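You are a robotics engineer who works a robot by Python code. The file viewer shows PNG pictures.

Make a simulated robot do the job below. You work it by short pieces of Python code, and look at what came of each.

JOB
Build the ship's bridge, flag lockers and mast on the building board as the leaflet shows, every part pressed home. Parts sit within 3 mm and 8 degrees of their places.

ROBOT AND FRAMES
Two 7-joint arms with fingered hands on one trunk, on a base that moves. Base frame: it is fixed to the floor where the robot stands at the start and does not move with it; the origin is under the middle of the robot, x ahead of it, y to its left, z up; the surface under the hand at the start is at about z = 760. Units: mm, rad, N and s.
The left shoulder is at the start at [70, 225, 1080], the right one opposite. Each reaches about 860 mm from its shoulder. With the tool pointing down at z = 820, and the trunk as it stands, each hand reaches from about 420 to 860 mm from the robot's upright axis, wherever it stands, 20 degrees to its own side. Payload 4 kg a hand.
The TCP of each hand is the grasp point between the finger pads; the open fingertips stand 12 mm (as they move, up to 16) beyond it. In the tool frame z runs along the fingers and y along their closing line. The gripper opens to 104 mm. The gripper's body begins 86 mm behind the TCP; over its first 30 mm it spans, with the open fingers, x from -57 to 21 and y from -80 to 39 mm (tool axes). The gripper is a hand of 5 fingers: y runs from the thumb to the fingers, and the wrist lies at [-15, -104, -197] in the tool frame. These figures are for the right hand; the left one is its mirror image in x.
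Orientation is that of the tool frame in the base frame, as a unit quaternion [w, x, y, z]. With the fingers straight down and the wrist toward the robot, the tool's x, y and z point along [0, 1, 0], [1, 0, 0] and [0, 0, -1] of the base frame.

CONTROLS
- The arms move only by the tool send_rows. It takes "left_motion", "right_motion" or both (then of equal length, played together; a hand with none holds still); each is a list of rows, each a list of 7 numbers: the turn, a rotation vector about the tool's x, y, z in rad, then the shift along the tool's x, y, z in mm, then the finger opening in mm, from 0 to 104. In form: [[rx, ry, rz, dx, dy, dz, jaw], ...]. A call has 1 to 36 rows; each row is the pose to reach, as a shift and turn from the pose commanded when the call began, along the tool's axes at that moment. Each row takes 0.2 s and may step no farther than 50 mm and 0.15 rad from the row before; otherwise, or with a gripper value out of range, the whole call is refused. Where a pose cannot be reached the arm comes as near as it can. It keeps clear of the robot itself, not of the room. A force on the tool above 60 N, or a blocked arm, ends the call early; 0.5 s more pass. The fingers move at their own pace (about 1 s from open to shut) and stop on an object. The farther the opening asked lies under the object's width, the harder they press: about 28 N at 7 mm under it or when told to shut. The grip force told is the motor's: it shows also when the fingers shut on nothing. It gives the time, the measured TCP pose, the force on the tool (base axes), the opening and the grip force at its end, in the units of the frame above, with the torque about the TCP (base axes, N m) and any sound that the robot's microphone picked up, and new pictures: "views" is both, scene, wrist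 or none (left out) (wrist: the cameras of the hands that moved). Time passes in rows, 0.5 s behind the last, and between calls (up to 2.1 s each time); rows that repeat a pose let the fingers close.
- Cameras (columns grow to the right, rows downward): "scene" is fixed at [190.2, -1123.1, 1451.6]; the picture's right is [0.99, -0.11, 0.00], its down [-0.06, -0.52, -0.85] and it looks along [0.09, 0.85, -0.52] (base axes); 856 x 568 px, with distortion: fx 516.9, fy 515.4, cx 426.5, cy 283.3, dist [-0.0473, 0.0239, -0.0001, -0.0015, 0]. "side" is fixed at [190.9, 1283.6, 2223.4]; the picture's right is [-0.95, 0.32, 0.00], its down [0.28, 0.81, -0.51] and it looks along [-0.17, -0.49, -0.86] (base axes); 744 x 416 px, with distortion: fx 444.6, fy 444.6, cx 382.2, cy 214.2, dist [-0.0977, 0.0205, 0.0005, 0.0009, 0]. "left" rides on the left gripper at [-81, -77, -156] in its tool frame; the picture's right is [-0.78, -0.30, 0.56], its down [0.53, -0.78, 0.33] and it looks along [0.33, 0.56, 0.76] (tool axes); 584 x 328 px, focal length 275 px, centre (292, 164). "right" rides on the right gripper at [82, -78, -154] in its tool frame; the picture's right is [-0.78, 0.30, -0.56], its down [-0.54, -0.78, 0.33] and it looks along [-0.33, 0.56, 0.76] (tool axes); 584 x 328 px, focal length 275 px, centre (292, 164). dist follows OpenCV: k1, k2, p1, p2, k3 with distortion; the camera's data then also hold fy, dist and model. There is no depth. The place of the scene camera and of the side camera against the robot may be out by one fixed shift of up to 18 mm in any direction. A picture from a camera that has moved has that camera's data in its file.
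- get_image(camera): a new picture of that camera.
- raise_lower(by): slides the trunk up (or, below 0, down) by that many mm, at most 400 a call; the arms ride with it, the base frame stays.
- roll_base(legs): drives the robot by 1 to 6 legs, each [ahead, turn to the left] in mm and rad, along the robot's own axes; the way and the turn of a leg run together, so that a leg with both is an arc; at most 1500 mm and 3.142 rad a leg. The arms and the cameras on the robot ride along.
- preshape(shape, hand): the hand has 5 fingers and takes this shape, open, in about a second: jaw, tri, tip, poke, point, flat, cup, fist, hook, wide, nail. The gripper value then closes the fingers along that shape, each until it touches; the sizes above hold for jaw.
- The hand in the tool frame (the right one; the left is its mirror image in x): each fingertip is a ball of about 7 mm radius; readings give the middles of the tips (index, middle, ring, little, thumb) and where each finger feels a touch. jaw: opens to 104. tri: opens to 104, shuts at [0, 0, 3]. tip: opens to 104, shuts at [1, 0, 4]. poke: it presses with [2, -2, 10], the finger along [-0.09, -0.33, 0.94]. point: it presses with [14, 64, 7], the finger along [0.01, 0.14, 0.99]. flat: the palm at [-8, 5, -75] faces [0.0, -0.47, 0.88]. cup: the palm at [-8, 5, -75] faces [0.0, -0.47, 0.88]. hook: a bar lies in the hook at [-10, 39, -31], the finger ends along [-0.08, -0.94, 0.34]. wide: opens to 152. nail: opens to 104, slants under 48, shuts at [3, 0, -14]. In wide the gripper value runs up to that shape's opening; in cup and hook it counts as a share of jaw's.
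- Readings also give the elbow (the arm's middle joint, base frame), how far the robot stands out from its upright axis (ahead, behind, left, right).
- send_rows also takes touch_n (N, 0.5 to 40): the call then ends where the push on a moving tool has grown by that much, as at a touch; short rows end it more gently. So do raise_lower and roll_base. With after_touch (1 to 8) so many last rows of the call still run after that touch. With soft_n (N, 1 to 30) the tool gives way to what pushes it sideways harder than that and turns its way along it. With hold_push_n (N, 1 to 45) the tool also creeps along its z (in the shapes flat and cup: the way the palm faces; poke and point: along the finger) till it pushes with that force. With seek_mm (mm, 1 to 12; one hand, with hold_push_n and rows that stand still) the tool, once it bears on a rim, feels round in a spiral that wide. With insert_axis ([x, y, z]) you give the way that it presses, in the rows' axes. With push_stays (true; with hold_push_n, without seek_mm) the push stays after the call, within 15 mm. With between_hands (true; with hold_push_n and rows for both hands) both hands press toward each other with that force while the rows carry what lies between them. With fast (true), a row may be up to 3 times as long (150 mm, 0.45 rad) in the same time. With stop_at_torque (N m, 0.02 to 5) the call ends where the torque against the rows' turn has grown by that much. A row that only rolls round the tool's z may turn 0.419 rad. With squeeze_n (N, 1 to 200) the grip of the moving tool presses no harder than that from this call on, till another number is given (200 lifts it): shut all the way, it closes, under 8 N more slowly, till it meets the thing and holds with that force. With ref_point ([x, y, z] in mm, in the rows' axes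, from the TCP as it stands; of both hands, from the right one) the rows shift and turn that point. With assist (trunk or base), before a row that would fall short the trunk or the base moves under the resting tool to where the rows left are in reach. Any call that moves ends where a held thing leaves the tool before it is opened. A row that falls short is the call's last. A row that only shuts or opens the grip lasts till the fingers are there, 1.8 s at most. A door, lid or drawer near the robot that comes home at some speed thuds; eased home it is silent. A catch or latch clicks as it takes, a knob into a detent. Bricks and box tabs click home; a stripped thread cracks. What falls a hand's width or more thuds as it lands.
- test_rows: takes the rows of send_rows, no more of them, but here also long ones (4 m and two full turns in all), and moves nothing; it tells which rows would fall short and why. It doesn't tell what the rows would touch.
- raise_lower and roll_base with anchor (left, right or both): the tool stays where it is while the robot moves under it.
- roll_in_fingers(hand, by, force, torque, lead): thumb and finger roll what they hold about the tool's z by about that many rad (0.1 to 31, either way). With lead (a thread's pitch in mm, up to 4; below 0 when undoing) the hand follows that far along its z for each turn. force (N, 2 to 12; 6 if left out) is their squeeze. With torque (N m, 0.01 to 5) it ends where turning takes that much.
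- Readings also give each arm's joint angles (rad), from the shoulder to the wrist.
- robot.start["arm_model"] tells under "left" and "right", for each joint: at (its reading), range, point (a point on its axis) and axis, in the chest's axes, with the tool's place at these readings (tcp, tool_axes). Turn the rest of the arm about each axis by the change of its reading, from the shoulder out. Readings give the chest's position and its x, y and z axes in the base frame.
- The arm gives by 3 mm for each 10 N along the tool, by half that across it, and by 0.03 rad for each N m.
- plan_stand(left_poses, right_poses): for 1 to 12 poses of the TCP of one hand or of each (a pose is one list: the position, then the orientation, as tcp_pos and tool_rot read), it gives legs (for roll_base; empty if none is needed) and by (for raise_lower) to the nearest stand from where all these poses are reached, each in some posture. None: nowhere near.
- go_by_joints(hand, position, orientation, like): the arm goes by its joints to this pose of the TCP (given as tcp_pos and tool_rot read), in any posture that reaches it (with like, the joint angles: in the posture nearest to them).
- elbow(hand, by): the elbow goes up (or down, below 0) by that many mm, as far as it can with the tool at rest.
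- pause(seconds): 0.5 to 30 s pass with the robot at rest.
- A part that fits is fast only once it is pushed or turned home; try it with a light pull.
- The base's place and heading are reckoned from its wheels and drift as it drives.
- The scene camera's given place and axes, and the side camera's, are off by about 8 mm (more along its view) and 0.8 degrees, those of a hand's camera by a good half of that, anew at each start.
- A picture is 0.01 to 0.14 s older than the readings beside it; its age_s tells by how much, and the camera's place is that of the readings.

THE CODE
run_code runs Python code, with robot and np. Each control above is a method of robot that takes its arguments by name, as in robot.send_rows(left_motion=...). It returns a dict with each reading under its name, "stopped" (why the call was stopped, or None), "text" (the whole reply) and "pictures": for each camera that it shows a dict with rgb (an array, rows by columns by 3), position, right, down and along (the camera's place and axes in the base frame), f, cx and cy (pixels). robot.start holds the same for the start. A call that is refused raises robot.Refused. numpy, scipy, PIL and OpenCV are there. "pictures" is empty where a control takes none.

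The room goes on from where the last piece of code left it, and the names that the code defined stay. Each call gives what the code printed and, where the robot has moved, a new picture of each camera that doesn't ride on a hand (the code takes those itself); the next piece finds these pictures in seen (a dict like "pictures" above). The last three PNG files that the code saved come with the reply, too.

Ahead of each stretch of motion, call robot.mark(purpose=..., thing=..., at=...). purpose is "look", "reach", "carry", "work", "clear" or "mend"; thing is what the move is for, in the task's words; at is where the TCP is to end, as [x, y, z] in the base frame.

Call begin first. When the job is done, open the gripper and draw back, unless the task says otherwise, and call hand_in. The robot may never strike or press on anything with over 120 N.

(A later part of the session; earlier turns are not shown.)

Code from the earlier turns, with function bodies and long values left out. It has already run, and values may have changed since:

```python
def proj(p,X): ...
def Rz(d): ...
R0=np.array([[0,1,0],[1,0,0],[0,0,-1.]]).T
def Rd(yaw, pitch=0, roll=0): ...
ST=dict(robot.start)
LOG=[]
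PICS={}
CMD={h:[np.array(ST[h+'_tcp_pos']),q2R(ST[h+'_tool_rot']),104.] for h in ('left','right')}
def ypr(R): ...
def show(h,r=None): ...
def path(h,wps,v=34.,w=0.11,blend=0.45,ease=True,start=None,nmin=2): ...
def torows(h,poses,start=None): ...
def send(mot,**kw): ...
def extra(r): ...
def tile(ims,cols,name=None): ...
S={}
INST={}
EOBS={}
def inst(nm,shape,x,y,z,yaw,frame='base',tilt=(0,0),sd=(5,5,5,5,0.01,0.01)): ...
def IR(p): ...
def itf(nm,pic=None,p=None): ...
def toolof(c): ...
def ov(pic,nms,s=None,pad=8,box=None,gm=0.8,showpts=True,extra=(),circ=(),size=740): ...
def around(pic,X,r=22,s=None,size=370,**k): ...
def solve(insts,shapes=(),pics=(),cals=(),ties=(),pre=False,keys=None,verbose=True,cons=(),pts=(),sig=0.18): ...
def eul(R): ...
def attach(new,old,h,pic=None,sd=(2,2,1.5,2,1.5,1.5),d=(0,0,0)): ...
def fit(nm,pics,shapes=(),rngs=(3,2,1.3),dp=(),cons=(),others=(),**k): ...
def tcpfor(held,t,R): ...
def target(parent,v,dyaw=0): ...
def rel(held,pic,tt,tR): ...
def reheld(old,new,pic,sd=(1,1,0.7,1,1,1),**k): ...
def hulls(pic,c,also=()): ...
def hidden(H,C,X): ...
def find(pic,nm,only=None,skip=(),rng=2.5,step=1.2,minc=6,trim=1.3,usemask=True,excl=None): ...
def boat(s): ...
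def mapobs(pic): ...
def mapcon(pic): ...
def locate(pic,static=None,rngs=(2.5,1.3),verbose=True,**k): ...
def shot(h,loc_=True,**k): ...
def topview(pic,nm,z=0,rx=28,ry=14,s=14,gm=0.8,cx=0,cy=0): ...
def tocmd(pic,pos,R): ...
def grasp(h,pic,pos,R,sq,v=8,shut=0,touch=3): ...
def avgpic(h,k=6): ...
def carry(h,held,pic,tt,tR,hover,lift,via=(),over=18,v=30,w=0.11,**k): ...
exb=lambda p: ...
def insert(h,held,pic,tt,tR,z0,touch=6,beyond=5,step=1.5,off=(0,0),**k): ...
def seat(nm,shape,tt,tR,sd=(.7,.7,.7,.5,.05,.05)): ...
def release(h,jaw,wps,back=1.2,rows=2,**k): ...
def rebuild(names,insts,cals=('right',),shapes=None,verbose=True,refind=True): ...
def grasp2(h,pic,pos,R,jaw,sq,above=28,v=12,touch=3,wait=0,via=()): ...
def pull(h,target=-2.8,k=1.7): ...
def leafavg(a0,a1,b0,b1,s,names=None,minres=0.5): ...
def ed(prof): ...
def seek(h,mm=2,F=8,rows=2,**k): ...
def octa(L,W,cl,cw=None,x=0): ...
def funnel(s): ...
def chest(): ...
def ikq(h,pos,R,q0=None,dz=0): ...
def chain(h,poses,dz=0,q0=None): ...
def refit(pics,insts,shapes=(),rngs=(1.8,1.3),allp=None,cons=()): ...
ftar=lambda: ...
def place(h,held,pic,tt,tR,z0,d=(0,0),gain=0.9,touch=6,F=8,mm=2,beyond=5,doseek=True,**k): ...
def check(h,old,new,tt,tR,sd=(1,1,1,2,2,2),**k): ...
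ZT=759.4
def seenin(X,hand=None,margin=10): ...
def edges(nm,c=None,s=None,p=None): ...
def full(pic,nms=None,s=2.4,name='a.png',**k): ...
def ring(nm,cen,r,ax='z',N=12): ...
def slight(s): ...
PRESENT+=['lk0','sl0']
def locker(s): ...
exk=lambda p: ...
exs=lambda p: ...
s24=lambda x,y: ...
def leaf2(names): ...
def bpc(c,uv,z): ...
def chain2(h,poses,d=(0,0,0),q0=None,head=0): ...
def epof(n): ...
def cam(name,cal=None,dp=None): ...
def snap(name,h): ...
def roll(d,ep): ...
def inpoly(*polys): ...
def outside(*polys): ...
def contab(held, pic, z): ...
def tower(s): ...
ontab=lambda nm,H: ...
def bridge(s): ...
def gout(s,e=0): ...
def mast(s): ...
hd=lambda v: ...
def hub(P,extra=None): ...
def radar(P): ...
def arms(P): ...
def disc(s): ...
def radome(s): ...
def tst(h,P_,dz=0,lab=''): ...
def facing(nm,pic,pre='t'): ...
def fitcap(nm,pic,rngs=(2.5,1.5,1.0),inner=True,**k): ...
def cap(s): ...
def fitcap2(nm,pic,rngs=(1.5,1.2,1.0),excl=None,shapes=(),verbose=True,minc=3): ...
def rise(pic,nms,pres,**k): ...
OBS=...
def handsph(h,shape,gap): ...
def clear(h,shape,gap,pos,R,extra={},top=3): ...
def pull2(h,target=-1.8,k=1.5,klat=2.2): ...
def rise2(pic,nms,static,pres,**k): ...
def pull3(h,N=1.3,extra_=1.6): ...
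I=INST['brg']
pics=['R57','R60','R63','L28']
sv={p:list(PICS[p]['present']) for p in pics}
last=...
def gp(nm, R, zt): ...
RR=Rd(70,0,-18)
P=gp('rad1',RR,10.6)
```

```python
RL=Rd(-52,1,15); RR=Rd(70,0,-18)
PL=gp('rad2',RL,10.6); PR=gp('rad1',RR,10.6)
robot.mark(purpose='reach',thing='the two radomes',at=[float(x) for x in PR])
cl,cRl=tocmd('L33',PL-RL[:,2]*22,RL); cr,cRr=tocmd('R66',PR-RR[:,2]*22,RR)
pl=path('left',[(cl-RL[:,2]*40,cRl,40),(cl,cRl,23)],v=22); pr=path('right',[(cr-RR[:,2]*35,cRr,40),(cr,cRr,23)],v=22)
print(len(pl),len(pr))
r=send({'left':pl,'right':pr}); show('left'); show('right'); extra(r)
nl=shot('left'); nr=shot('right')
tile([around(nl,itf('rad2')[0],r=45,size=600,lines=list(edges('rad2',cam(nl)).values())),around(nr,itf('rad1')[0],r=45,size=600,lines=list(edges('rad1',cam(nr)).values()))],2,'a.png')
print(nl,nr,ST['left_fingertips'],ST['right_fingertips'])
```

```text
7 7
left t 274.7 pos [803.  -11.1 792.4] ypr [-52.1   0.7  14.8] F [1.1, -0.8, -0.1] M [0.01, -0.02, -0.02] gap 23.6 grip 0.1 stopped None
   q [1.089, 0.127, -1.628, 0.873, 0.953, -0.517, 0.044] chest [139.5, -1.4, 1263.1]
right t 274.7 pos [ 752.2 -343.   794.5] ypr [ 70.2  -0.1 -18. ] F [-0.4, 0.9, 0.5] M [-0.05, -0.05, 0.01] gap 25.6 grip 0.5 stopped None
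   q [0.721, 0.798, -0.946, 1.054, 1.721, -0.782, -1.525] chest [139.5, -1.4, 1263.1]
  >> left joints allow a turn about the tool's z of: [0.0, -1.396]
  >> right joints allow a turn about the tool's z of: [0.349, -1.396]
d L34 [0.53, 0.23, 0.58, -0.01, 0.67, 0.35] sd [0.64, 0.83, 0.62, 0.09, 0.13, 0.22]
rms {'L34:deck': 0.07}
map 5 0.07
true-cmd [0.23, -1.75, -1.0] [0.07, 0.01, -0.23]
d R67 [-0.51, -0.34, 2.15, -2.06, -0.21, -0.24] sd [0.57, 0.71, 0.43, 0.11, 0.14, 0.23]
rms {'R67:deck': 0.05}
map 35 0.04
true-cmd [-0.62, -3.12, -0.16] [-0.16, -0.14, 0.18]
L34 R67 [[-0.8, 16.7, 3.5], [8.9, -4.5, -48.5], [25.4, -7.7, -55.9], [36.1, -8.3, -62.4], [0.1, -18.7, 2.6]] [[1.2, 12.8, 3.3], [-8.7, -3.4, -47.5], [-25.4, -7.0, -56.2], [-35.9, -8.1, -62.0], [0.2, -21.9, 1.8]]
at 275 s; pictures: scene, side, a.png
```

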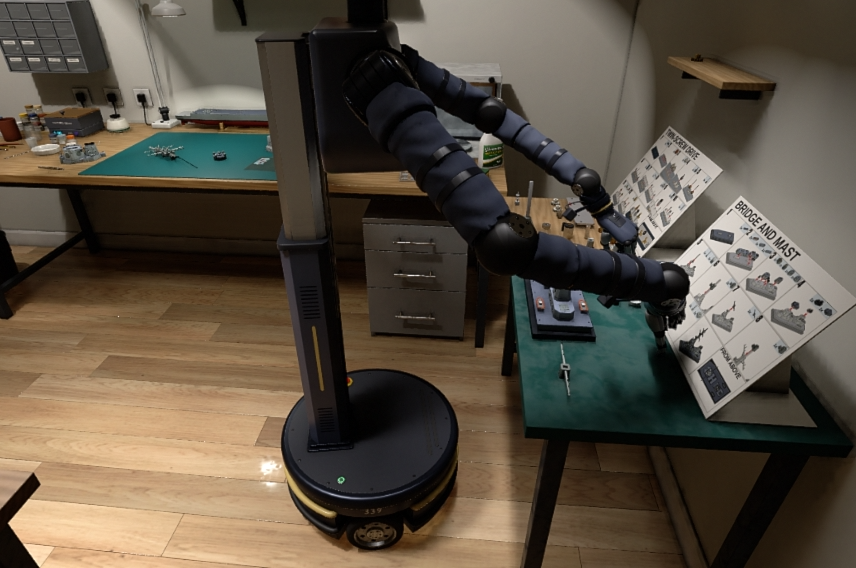

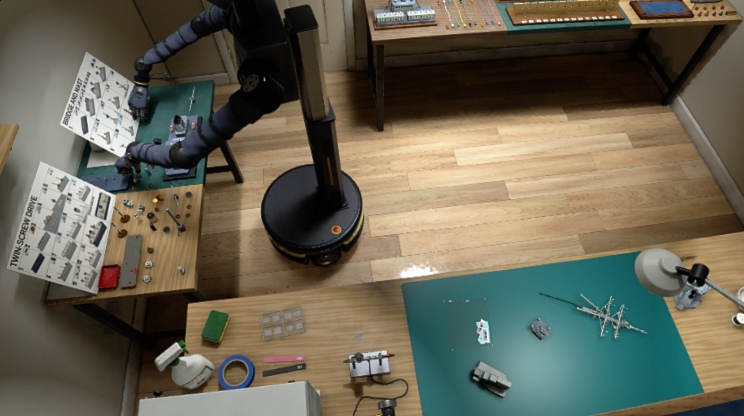

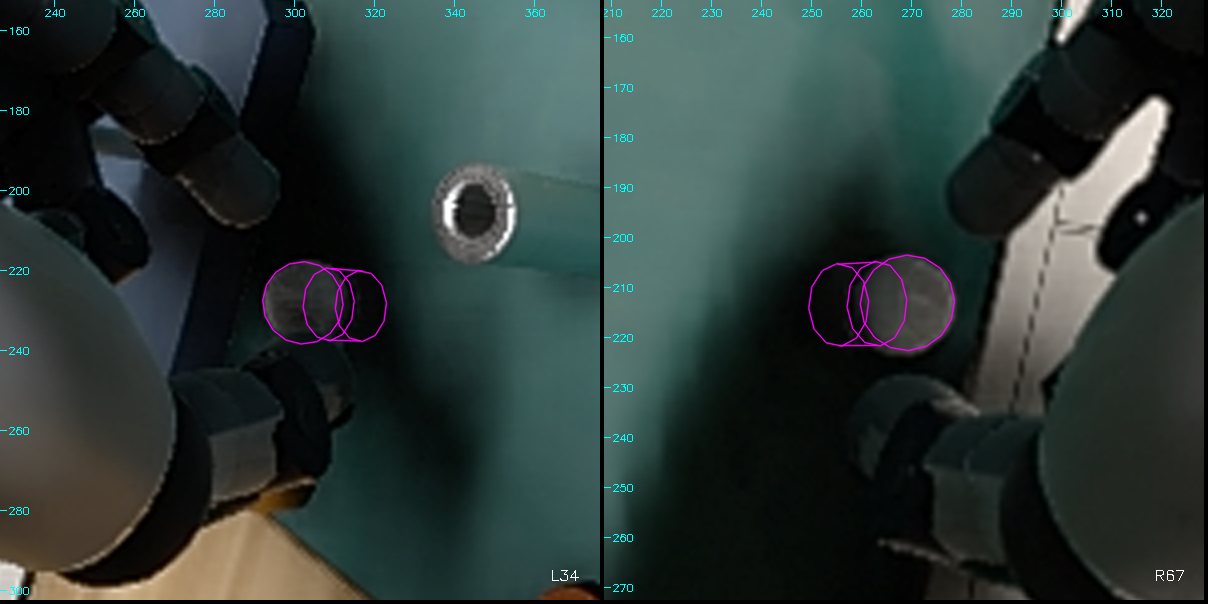

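```python
r=robot.get_image(camera='right'); print([k for k in r.keys()][:40])
for nm,pics in (('rad1',['R66','R67']),('rad2',['L33','L34'])):
    print(nm,INST[nm]['p'][:3].round(2),[k[0] for k in EOBS if k[1]==nm])
    old=[k[0] for k in EOBS if k[1]==nm]
    for p in pics: find(p,nm,rng=1.5,only=['g'],trim=0.2,minc=4,usemask=False)
    solve([nm],keys=[(p,nm) for p in set(old+pics)],cons=[ontab(nm,'Rz')])
    print(INST[nm]['p'][:3].round(2))
def tipsov(n,h,tips,r=7):
    tp_,tR_=toolof(cam(n)); return [(tp_+tR_@np.array(t),r) for t in tips]
```

```text
['stopped', 'text', 'taken', 'pictures']
rad1 [ 757.  -346.   774.6] ['R37', 'R36', 'R31', 'R44', 'R50', 'R5']
i rad1 [757.0, -346.04, 774.68, 0.0, 0.0, 0.0] sd [0.03, 0.02, 0.06, 0.01, 0.01, 0.01]
rms {'R66:rad1': 0.13, 'R67:rad1': 0.63, 'R36:rad1': 0.36, 'R31:rad1': 0.28, 'R44:rad1': 0.08, 'R50:rad1': 0.24, 'R37:rad1': 0.34, 'R5:rad1': 0.23}
[ 757.  -346.   774.7]
rad2 [809.9  -6.6 774.8] ['R25', 'R24', 'R26', 'R22', 'R48', 'R47', 'L5', 'L4', 'R14']
i rad2 [809.88, -6.6, 774.83, 0.0, -0.0, -0.0] sd [0.04, 0.01, 0.04, 0.01, 0.01, 0.01]
rms {'R14:rad2': 0.13, 'R22:rad2': 0.16, 'R47:rad2': 0.22, 'R25:rad2': 0.9, 'L4:rad2': 0.19, 'L5:rad2': 0.27, 'R48:rad2': 0.17, 'R24:rad2': 0.2, 'R26:rad2': 0.22, 'L34:rad2': 0.64, 'L33:rad2': 0.23}
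[809.9  -6.6 774.8]
at 275 s; pictures: none, as the robot has not moved
```

```python
for nm,p in (('rad1','R67'),('rad2','L34')):
    I=INST[nm]; INST[nm+'l']=dict(I,p=I['p'].copy(),p0=I['p'].copy(),sd=np.array([1,1,.2,.01,.01,.01]))
    fit(nm+'l',[p],rngs=(1.5,1.0),only=['g'],trim=0.2,minc=3,usemask=False); print(INST[nm+'l']['p'][:3]-I['p'][:3])
a=around('R67',itf('rad1')[0],r=45,size=680,gm=0.55,circ=tipsov('R67','right',[[1.2,12.8,3.3],[0.2,-21.9,1.8]])+tipsov('R67','right',[[0,19,4.3],[0,-19,3]],3),lines=list(edges('rad1l',cam('R67')).values()))
b=around('L34',itf('rad2')[0],r=45,size=680,gm=0.55,circ=tipsov('L34','left',[[-0.8,16.7,3.5],[0.1,-18.7,2.6]]),lines=list(edges('rad2l',cam('L34')).values()))
tile([b,a],2,'a.png')
```

```text
i rad1l [757.19, -346.12, 774.65, 0.0, 0.0, 0.0] sd [0.22, 0.08, 0.19, 0.01, 0.01, 0.01]
rms {'R67:rad1l': 0.44}
[ 0.2 -0.1 -0. ]
i rad2l [809.73, -6.88, 774.84, 0.0, -0.0, -0.0] sd [0.22, 0.07, 0.19, 0.01, 0.01, 0.01]
rms {'L34:rad2l': 0.32}
[-0.2 -0.3  0. ]
at 275 s; pictures: a.png
```

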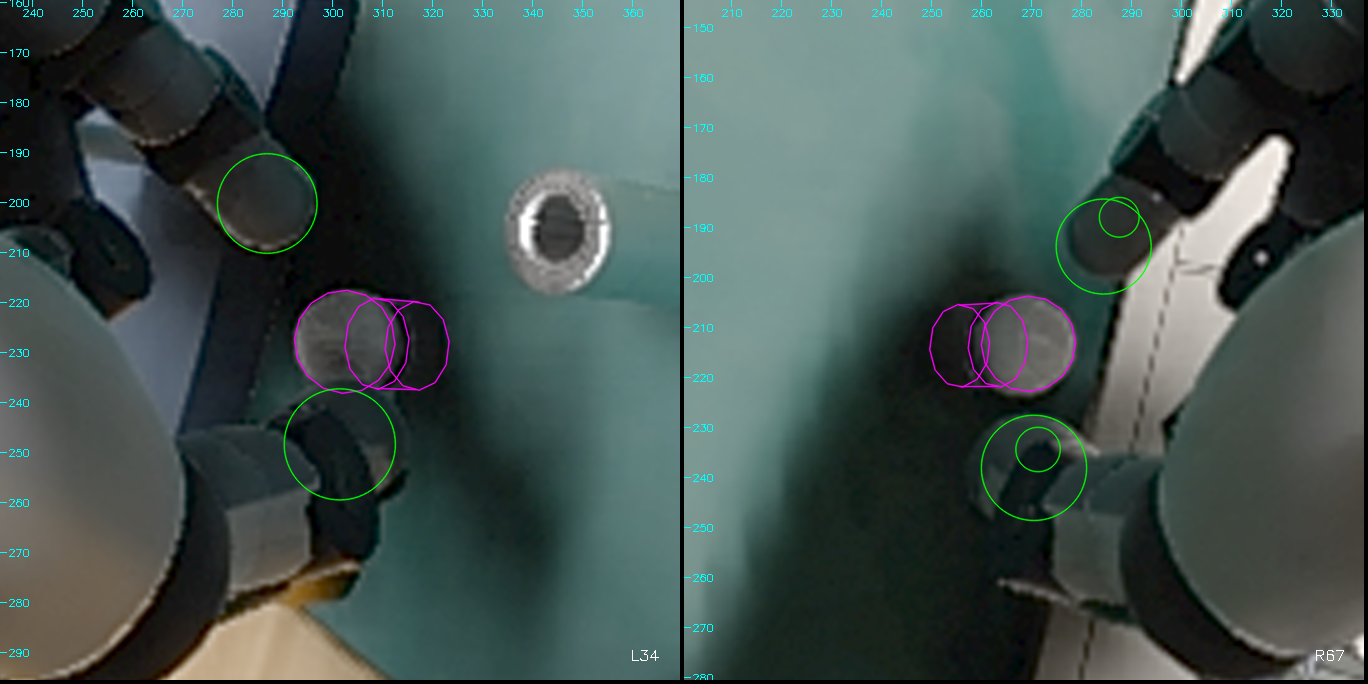

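```python
nl=shot('left',verbose=False); nr=shot('right',verbose=False)
a=around(nr,itf('rad1')[0],r=45,size=680,gm=0.55,circ=tipsov(nr,'right',[[0,18,4.3],[0,-19,3]],6.5),lines=list(edges('rad1l',cam(nr)).values()))
b=around(nl,itf('rad2')[0],r=45,size=680,gm=0.55,circ=tipsov(nl,'left',[[0,18,4.3],[0,-19,3]],6.5),lines=list(edges('rad2l',cam(nl)).values()))
tile([b,a],2,'a.png')
for n in('L34',nl,'R67',nr): print(n,toolof(cam(n))[0].round(2))
```

```text
L34 [803.5 -11.6 792.9]
L35 [803.5 -11.6 792.9]
R67 [ 749.8 -344.8  794.4]
R68 [ 749.8 -344.8  794.4]
at 275 s; pictures: a.png
```

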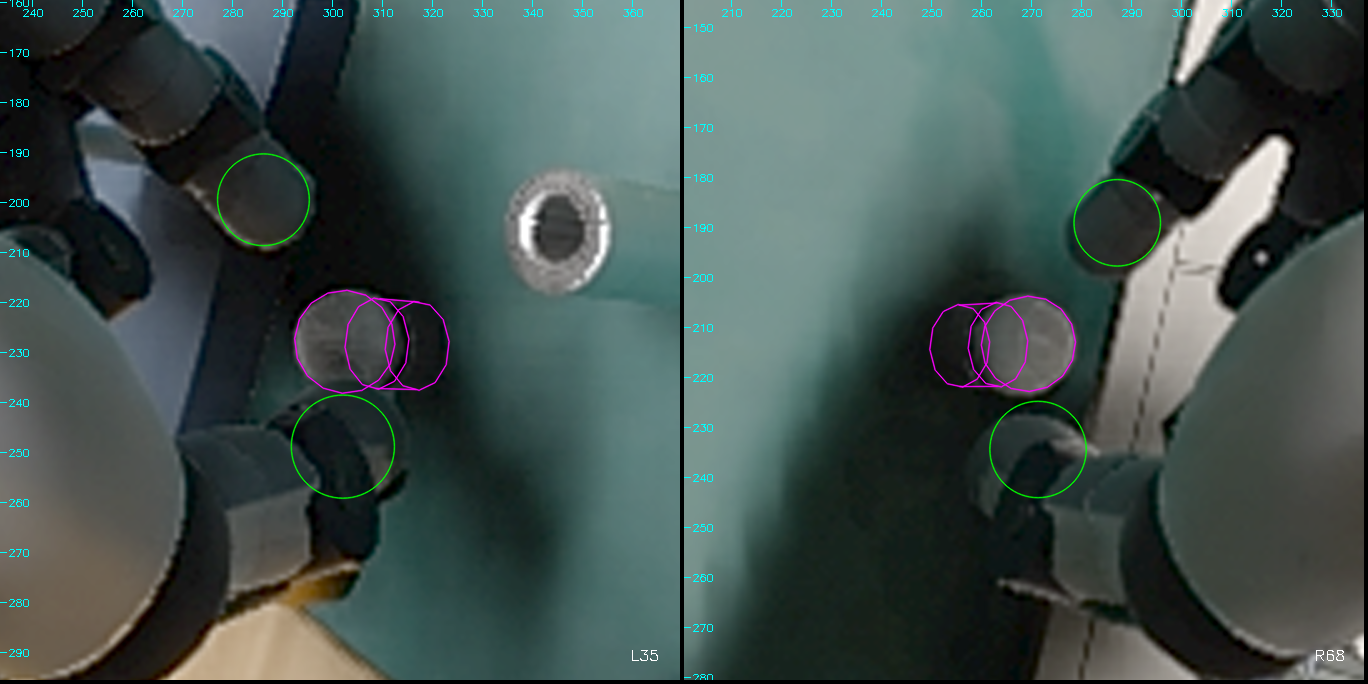

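```python
PL=gp('rad2l',RL,10.6); PR=gp('rad1l',RR,10.6)
robot.mark(purpose='reach',thing='the two radomes',at=[float(x) for x in PR])
cl,cRl=tocmd('L35',PL,RL); cr,cRr=tocmd('R68',PR,RR)
pl=path('left',[(cl,cRl,23)],v=5); 
pr=[(p,R,28) for p,R,j in path('right',[(cr,cRr,28)],v=5)]
print(len(pl),len(pr))
r=send({'left':pl,'right':pr},touch_n=3); show('left'); show('right'); extra(r)
print(ST['left_fingertips'],ST['right_fingertips'],r.get('left_touch'),r.get('right_touch'))
if not r['stopped'] and abs(ST['right_fingertips'][0][1]+ST['right_fingertips'][4][1])<4:
    r=send({'left':[(cl,cRl,0)]*4,'right':[(cr,cRr,0)]*4},squeeze_n=6); show('left'); show('right'); extra(r)
    print(ST['left_fingertips'],ST['right_fingertips'],r.get('left_touch'),r.get('right_touch'))
nl=shot('left'); nr=shot('right')
tile([around(nl,itf('rad2')[0],r=40,size=680,gm=.55,lines=list(edges('rad2l',cam(nl)).values())),around(nr,itf('rad1')[0],r=40,size=680,gm=.55,lines=list(edges('rad1l',cam(nr)).values()))],2,'a.png')
```

```text
6 6
left t 276.4 pos [810.   -6.8 775.6] ypr [-52.    1.   15.3] F [-0.2, 0.6, 0.3] M [0.03, 0.0, -0.02] gap 24.5 grip 0.2 stopped None
   q [1.061, 0.087, -1.627, 0.768, 1.0, -0.459, -0.038] chest [139.6, -1.3, 1263.0]
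right t 276.4 pos [ 756.8 -344.8  773.3] ypr [ 70.2  -0.1 -18. ] F [-0.5, 0.0, 0.3] M [-0.01, 0.0, 0.03] gap 27.6 grip 0.1 stopped None
   q [0.721, 0.733, -0.927, 0.939, 1.74, -0.787, -1.614] chest [139.6, -1.3, 1263.0]
  >> left joints allow a turn about the tool's z of: [0.0, 0.0]
  >> right joints allow a turn about the tool's z of: [0.524, -0.873]
[[0.5, 18.3, 3.0], [8.7, -2.6, -46.0], [24.8, -6.4, -54.8], [36.1, -8.3, -62.4], [0.2, -20.2, 3.5]] [[-0.3, 20.6, 3.7], [-8.6, -4.3, -46.7], [-25.5, -6.7, -55.5], [-36.3, -7.7, -60.6], [0.1, -21.6, 3.3]] None None
left t 278.4 pos [810.   -6.5 775.9] ypr [-52.    1.   15.2] F [0.4, 0.6, -0.4] M [0.0, 0.0, -0.04] gap 14.1 grip 6.0 stopped None
   q [1.061, 0.089, -1.627, 0.768, 1.002, -0.459, -0.04] chest [139.7, -1.2, 1263.0]
right t 278.4 pos [ 756.9 -344.7  773.4] ypr [ 70.1  -0.2 -18. ] F [-0.1, -0.2, 0.7] M [-0.01, -0.01, 0.01] gap 9.6 grip 6.2 stopped None
   q [0.721, 0.733, -0.927, 0.941, 1.74, -0.785, -1.613] chest [139.7, -1.2, 1263.0]
  >> left joints allow a turn about the tool's z of: [0.0, 0.0]
  >> right joints allow a turn about the tool's z of: [0.524, -0.873]
[[-1.7, 11.4, 2.9], [7.9, -2.7, -57.8], [25.0, -6.2, -64.9], [36.8, -6.3, -69.5], [-0.3, -12.7, 1.6]] [[0.8, 10.0, 4.4], [-8.9, -3.6, -56.3], [-25.7, -6.0, -63.8], [-37.5, -5.8, -69.1], [0.2, -13.8, 2.1]] [[-0.3, 6.7, 2.1], None, None, None, [-0.2, -6.6, 1.6]] [[-0.6, 5.5, 3.6], None, None, None, [0.6, -7.7, 0.7]]
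d L36 [0.15, -0.08, -0.11, -0.36, 0.74, -0.13] sd [0.84, 0.88, 0.82, 0.1, 0.19, 0.59]
rms {'L36:deck': 0.15}
true-cmd [1.04, -1.93, 0.84] [-0.02, -0.0, -0.02]
d R69 [-0.41, -0.56, 1.5, -0.6, 0.98, 0.19] sd [0.72, 0.73, 0.61, 0.24, 0.23, 0.24]
rms {}
map 35 0.05
true-cmd [-0.66, -2.52, 0.09] [-0.02, -0.39, 0.08]
at 278 s; pictures: scene, side, a.png
```

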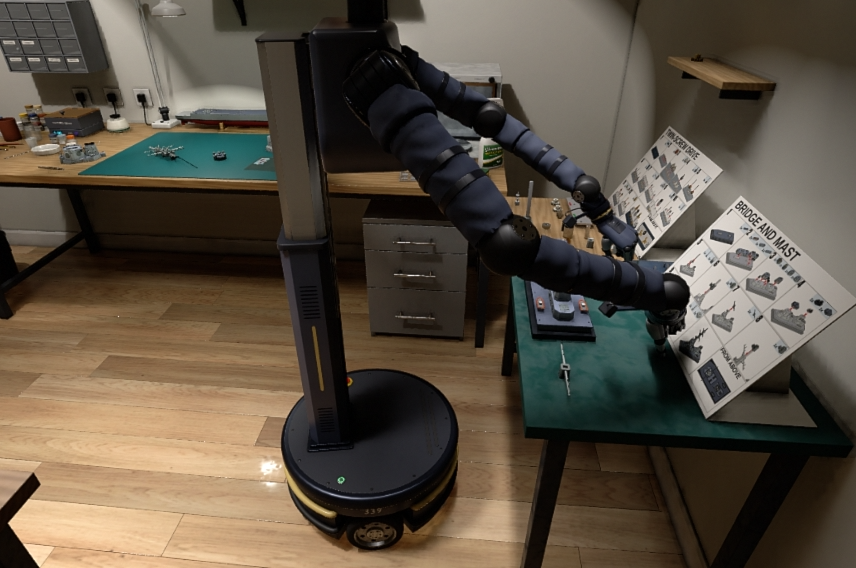

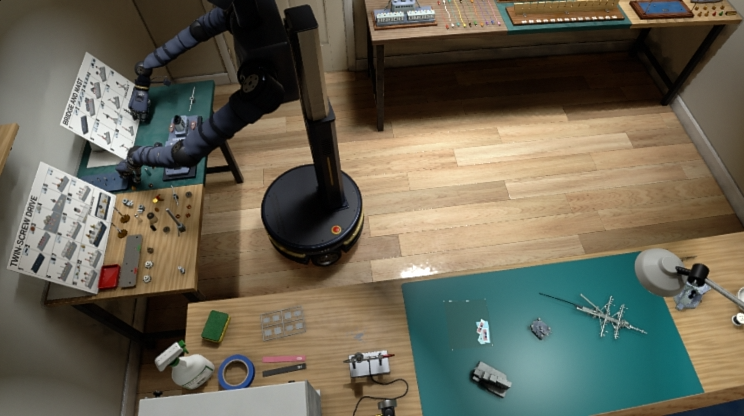

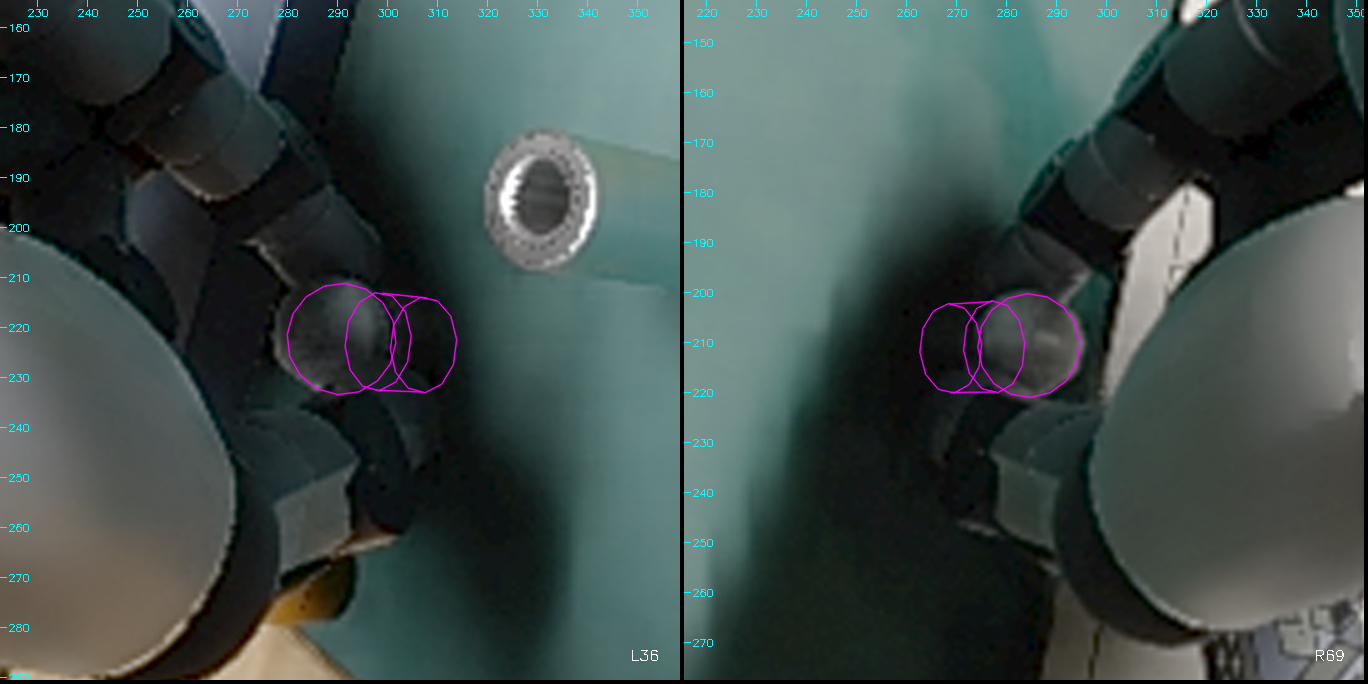

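```python
attach('rL','rad2l','left','L36',sd=(2,2,1.5,.01,4,4)); attach('rR','rad1l','right','R69',sd=(2,2,1.5,.01,4,4))
print(INST['rL']['p'],INST['rR']['p'])
ims=[]
for n,nm in(('L36','rL'),('R69','rR')):
    X=itf(nm,cam(n))[0]
    ims.append(around(n,X-[0,0,5],r=20,size=680,gm=.35))
tile(ims,2,'a.png')
```

```text
[-0.6  0.3 -0.5 51.  12.5 -8.7] [ -0.6  -1.6   0.5 -69.2  16.9   6.6]
at 278 s; pictures: a.png
```

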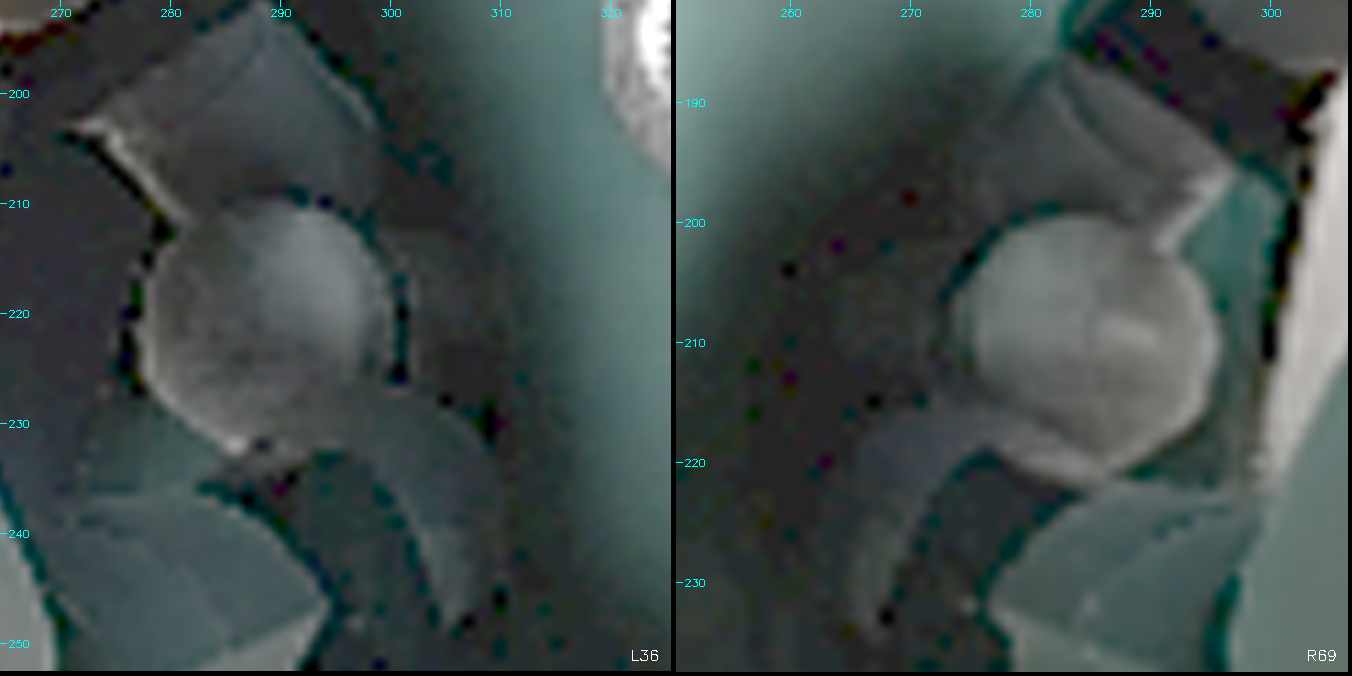

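```python
def reyaw(nm,sd):
    I=INST[nm]; z=IR(I['p'])[:,2]
    pitch=np.degrees(np.arctan2(z[0],z[2])); roll=-np.degrees(np.arcsin(z[1]))
    inst(nm,I['shape'],*I['p'][:3],0,frame=I['frame'],tilt=(pitch,roll),sd=sd); print(INST[nm]['p'].round(1),np.abs(IR(INST[nm]['p'])[:,2]-z).max().round(4))
reyaw('rL',(2,2,1.,.01,4,4)); reyaw('rR',(2,2,1.,.01,4,4))
for n,nm in(('L36','rL'),('R69','rR')):
    p0=INST[nm]['p'].copy()
    c=cam(n); tp_,tR_=toolof(c); U=tR_@R0.T; u=proj(c,itf(nm,c)[0])[0]
    ex=(lambda u:lambda pts:(pts[:,1]>u[1]+4))(u)
    fit(nm,[n],rngs=(2.5,1.2),only=['g'],trim=0.2,minc=3,usemask=False,excl=ex); print(INST[nm]['p']-p0)
tS,_=target('brg',[S['gpx'],-S['gpy'],S['Rz']]); tP,_=target('brg',[S['gpx'],S['gpy'],S['Rz']])
pS,RS=tcpfor('rR',tS,Rz(79)); pP,RP_=tcpfor('rL',tP,Rz(-101)); print(pS,ypr(RS),pP,ypr(RP_))
tile([ov('L36',['rL'],gm=.4,size=600),ov('R69',['rR'],gm=.4,size=600)],2,'a.png')
```

```text
[ -0.6   0.3  -0.5   0.    1.  -15.2] 0.0
[-0.6 -1.6  0.5  0.  -0.3 18.1] 0.0
i rL [-0.13, 0.05, 1.19, 0.0, 1.01, -15.21] sd [0.36, 0.36, 0.68, 0.01, 4.0, 4.0]
rms {'L36:rL': 0.23}
[ 0.5 -0.2  1.7  0.   0.   0. ]
i rR [0.2, -1.82, 0.7, 0.0, -0.26, 18.11] sd [0.38, 0.35, 0.7, 0.01, 4.0, 4.0]
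rms {'R69:rR': 0.25}
[ 0.8 -0.2  0.2  0.   0.   0. ]
[638.  -32.6 883.5] [ 78.9  -0.2 -18.1] [604.4 -26.  883.6] [-101.3    1.    15.2]
at 278 s; pictures: a.png
```

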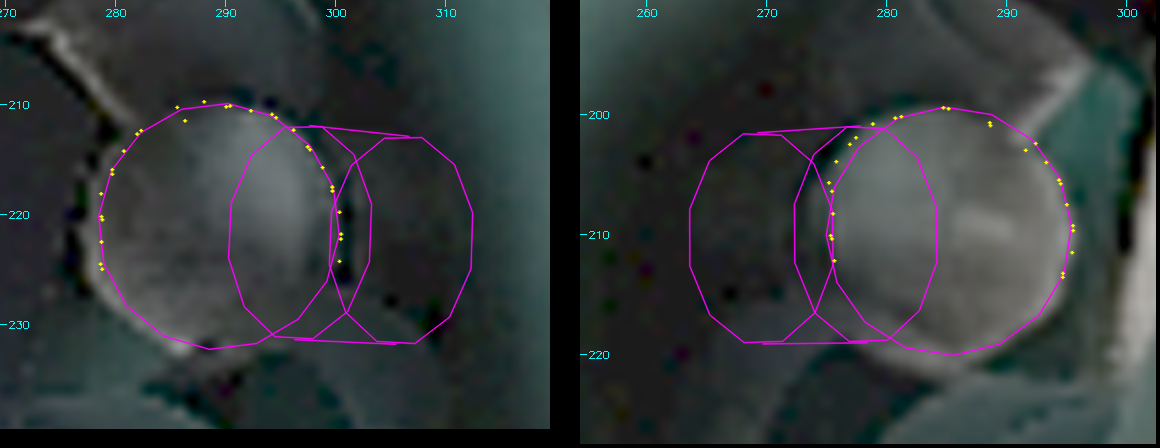

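```python
offR=np.array([0.3,1.5,0]); 
pr0,Rr0,_=CMD['right']; pl0,Rl0,_=CMD['left']
wr=[(pr0-Rr0[:,2]*45,Rr0,0),((690,-230,905),Rd(75,0,-18),0),(pS+offR+[2,-12,32],RS,0),(pS+offR+[0,0,10],RS,0)]
wl=[(pl0-Rl0[:,2]*50,Rl0,0),((740,50,890),Rd(-70,1,15),0),((640,125,925),Rd(-98,1,15),0)]
pr=path('right',wr,v=32); pl=path('left',wl,v=24,w=0.08)
print(len(pr),len(pl))
for h,ps in(('right',pr),('left',pl)):
    print(robot.test_rows(**{h+'_motion':torows(h,ps)})['text'][:400])
    print([clear(h,'tip',12,p,R,top=1) for p,R,j in ps[:8]])
```

```text
15 15
every row is in reach
right fingertips at the last pose, as now bent (base frame): [[643.0, -22.0, 890.0], [631.0, -32.0, 951.0], [643.0, -37.0, 962.0], [653.0, -39.0, 972.0], [638.0, -45.0, 892.0]]
[[('leaf1', 25.6)], [('leaf1', 45.6)], [('leaf1', 68.4)], [('leaf1', 91.2)], [('leaf1', 113.9)], [('spacer', 122.2)], [('spacer', 123.0)], [('spacer', 123.4)]]
every row is in reach
left fingertips at the last pose, as now bent (base frame): [[638.0, 113.0, 922.0], [634.0, 130.0, 982.0], [649.0, 131.0, 993.0], [659.0, 130.0, 1002.0], [643.0, 137.0, 923.0]]
[[('pin', 11.1)], [('pin', 23.9)], [('sleeve', 33.1)], [('sleeve', 40.2)], [('sleeve', 49.2)], [('sleeve', 64.0)], [('sleeve', 81.6)], [('rprop', 95.3)]]
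at 278 s; pictures: scene, side
```

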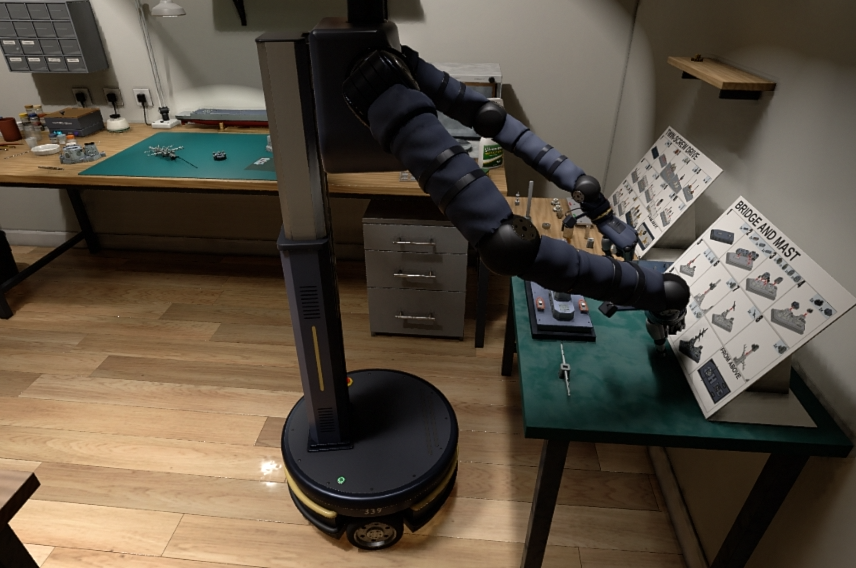

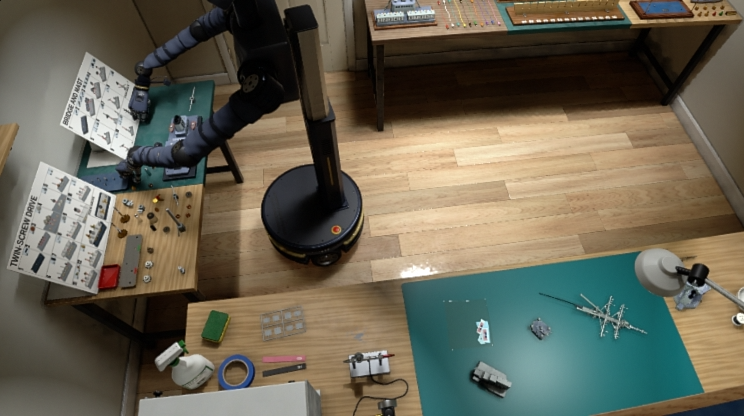

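```python
robot.mark(purpose='carry',thing='starboard radome',at=[float(x) for x in pS])
r=send({'left':pl,'right':pr}); show('left'); show('right'); extra(r)
print(ST['left_fingertips'],ST['right_fingertips'],r.get('left_touch'),r.get('right_touch'))
PRESENT.append('rR'); nr=shot('right'); PRESENT.remove('rR'); nl=shot('left')
print(nr,nl)
full(nr,name='a.png'); full(nl,name='b.png')
tile([around(nr,itf('rR',cam(nr))[0]-[0,0,8],r=25,size=680,gm=.45,lines=list(edges('rR',cam(nr)).values())+list(edges('brg',cam(nr)).values())),around(nl,itf('rL',cam(nl))[0]-[0,0,8],r=25,size=680,gm=.45,lines=list(edges('rL',cam(nl)).values()))],2,'c.png')
```

```text
left t 281.9 pos [641.8 125.9 924.4] ypr [-98.    1.   14.9] F [-0.2, -0.4, -0.2] M [0.01, -0.01, -0.01] gap 14.1 grip 5.6 stopped None
   q [1.272, 0.88, -1.634, 1.772, 1.77, -0.723, -1.112] chest [139.8, -0.6, 1265.1]
right t 281.9 pos [639.9 -31.3 892.3] ypr [ 78.5  -0.2 -17.7] F [0.4, -0.6, 0.0] M [-0.01, 0.01, 0.01] gap 9.6 grip 6.2 stopped None
   q [0.792, 0.588, -1.166, 1.85, 0.852, -0.96, -0.349] chest [139.8, -0.6, 1265.1]
  >> left joints allow a turn about the tool's z of: [2.967, -0.349]
  >> right joints allow a turn about the tool's z of: [2.094, -3.316]
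[[-1.7, 11.4, 2.9], [8.2, -2.6, -57.6], [25.1, -4.1, -66.1], [37.2, -5.0, -69.5], [-0.3, -12.7, 1.6]] [[0.8, 10.0, 4.4], [-8.4, -2.2, -58.7], [-24.3, -3.8, -67.0], [-37.8, -4.7, -71.2], [0.2, -13.8, 2.1]] [[0.4, 6.6, 2.2], None, None, None, [-0.4, -7.3, 2.2]] [[0.4, 5.8, 2.9], None, None, None, [1.1, -7.7, 0.7]]
d R70 [1.35, -1.04, 3.24, -1.63, -0.43, -0.02] sd [0.32, 0.2, 0.3, 0.07, 0.07, 0.08]
rms {'R70:deck': 0.04, 'R70:fdh': 0.06, 'R70:tow': 0.22, 'R70:brg': 0.13}
map 65 0.04
true-cmd [0.39, -2.22, -1.07] [-0.47, -0.06, 0.21]
d L37 [0.65, 1.43, 1.94, -1.25, 0.16, -0.91] sd [0.37, 0.26, 0.25, 0.12, 0.1, 0.15]
rms {'L37:deck': 0.05, 'L37:fdh': 0.07, 'L37:adh': 0.1, 'L37:tow': 0.23, 'L37:brg': 0.12}
map 56 0.03
true-cmd [1.15, -0.41, -1.46] [0.04, 0.12, -0.06]
R70 L37
at 282 s; pictures: scene, side, a.png, b.png, c.png
```

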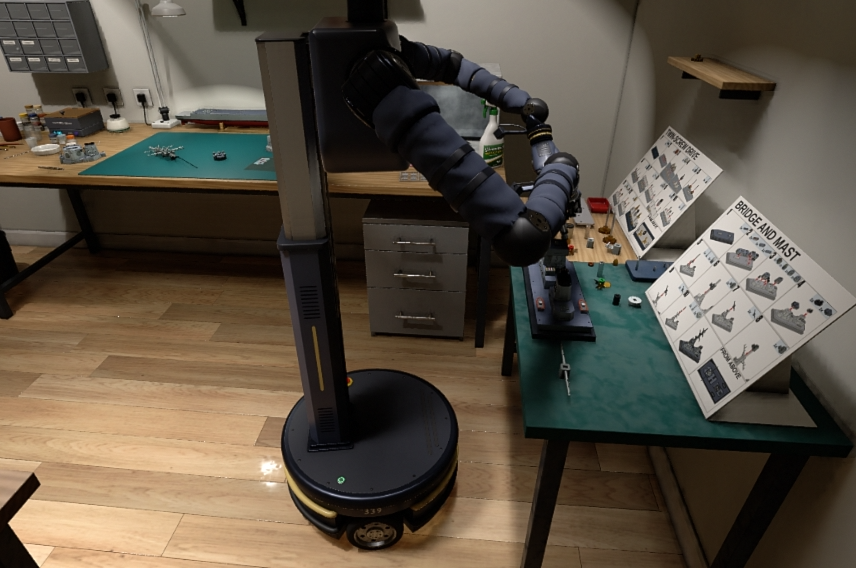

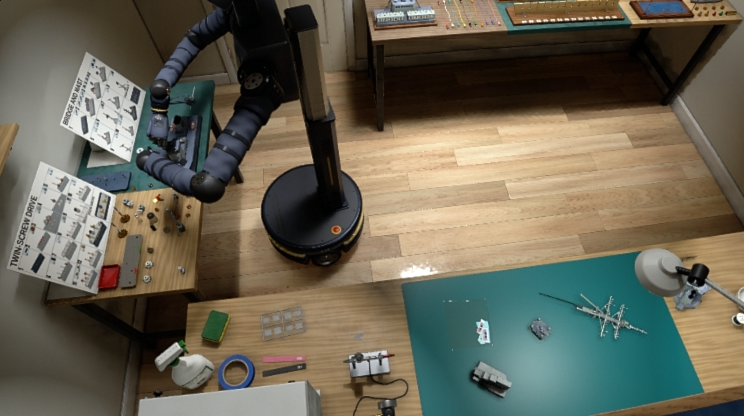

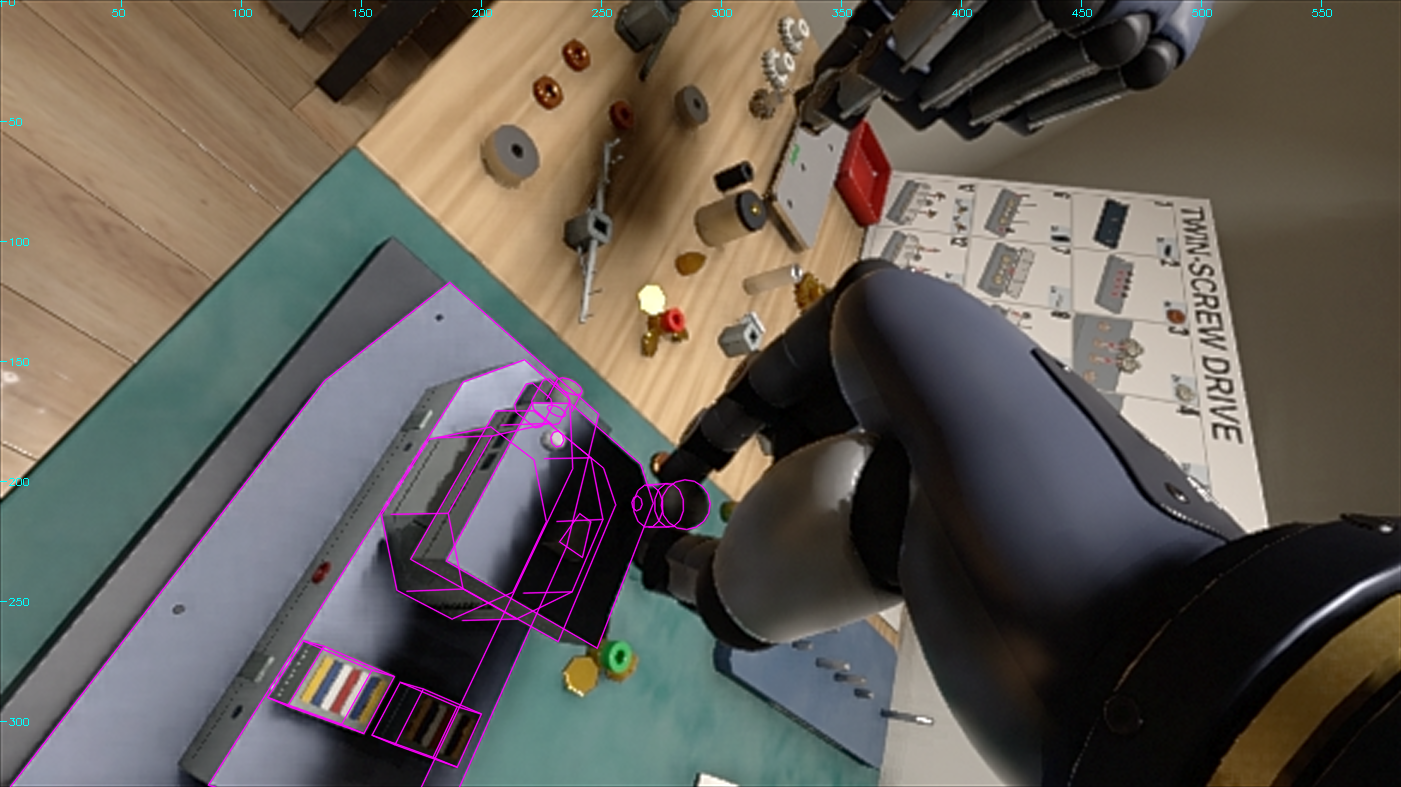

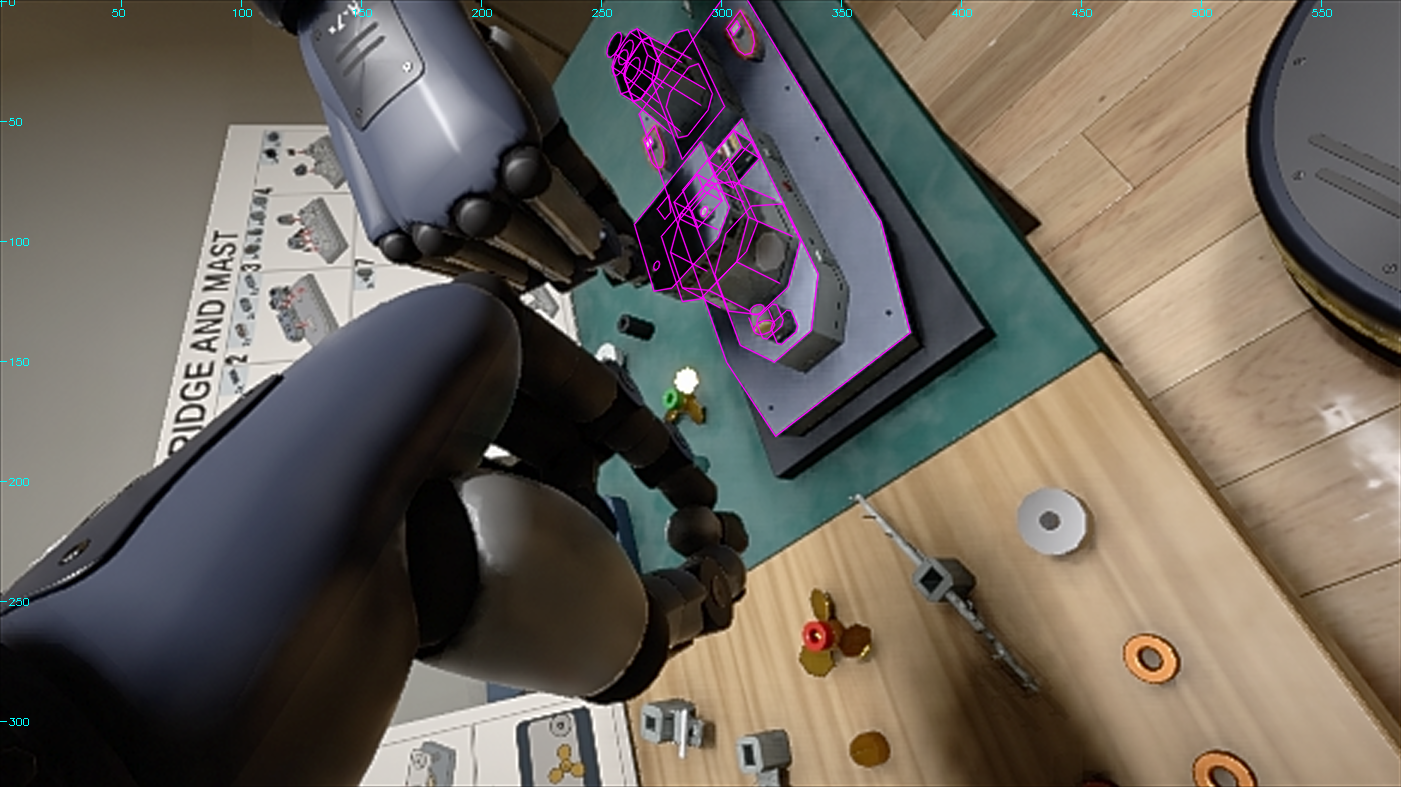

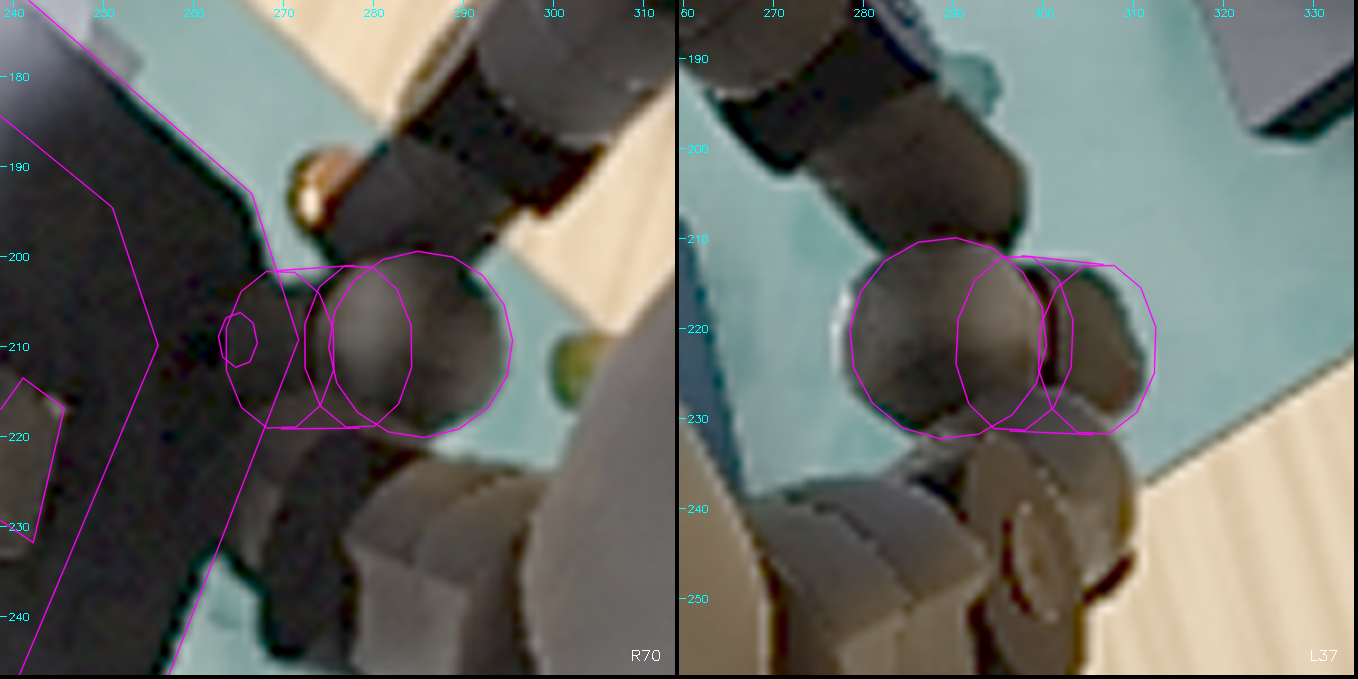

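```python
c=cam('R70'); t,R=itf('rR',c); inst('_x','rad',*t,0,tilt=(0,0)); INST['_x']['p'][3:]=eul(R)
print(t,eul(R)); rel('rR','R70',tS,Rz(79))
a=around('L37',t-[0,0,8],r=28,size=680,gm=.45,lines=list(edges('_x',cam('L37')).values())+[e for k,e in edges('brg',cam('L37')).items() if k[0] in 'tc'])
b=around('L37',t-[0,0,8],r=28,size=680,gm=.4)
tile([a,b],2,'a.png')
b=around('R70',t-[0,0,8],r=22,size=680,gm=.3)
u=proj(cam('L37'),itf('rL',cam('L37'))[0])[0]
reheld('rL','rL2','L37',sd=(1,1,.7,.01,4,4),rngs=(2,1.2),only=['g','cf','d'],trim=0.2,minc=8,usemask=False,excl=lambda p:((p[:,1]>229)&(p[:,0]>288))|((p[:,0]<297)&(p[:,0]>282)&(p[:,1]<216))|((p[:,0]>288)&(p[:,0]<303)&(p[:,1]>215)))
print(INST['rL2']['p']-INST['rL']['p'])
tile([b,ov('L37',['rL2'],size=660,gm=.8)],2,'b.png')
```

```text
[640.2 -33.5 893.6] [78.5  0.1  0.2]
part - target (target axes): [-0.58, -0.82, 8.92] yaw,pitch,roll [-0.47, 0.06, 0.21]
i rL2 [0.15, 0.66, 1.47, -0.0, 3.27, -16.32] sd [0.29, 0.35, 0.57, 0.01, 0.68, 0.94]
rms {'L37:rL2': 0.22}
[ 0.3  0.6  0.3 -0.   2.3 -1.1]
at 282 s; pictures: a.png, b.png
```

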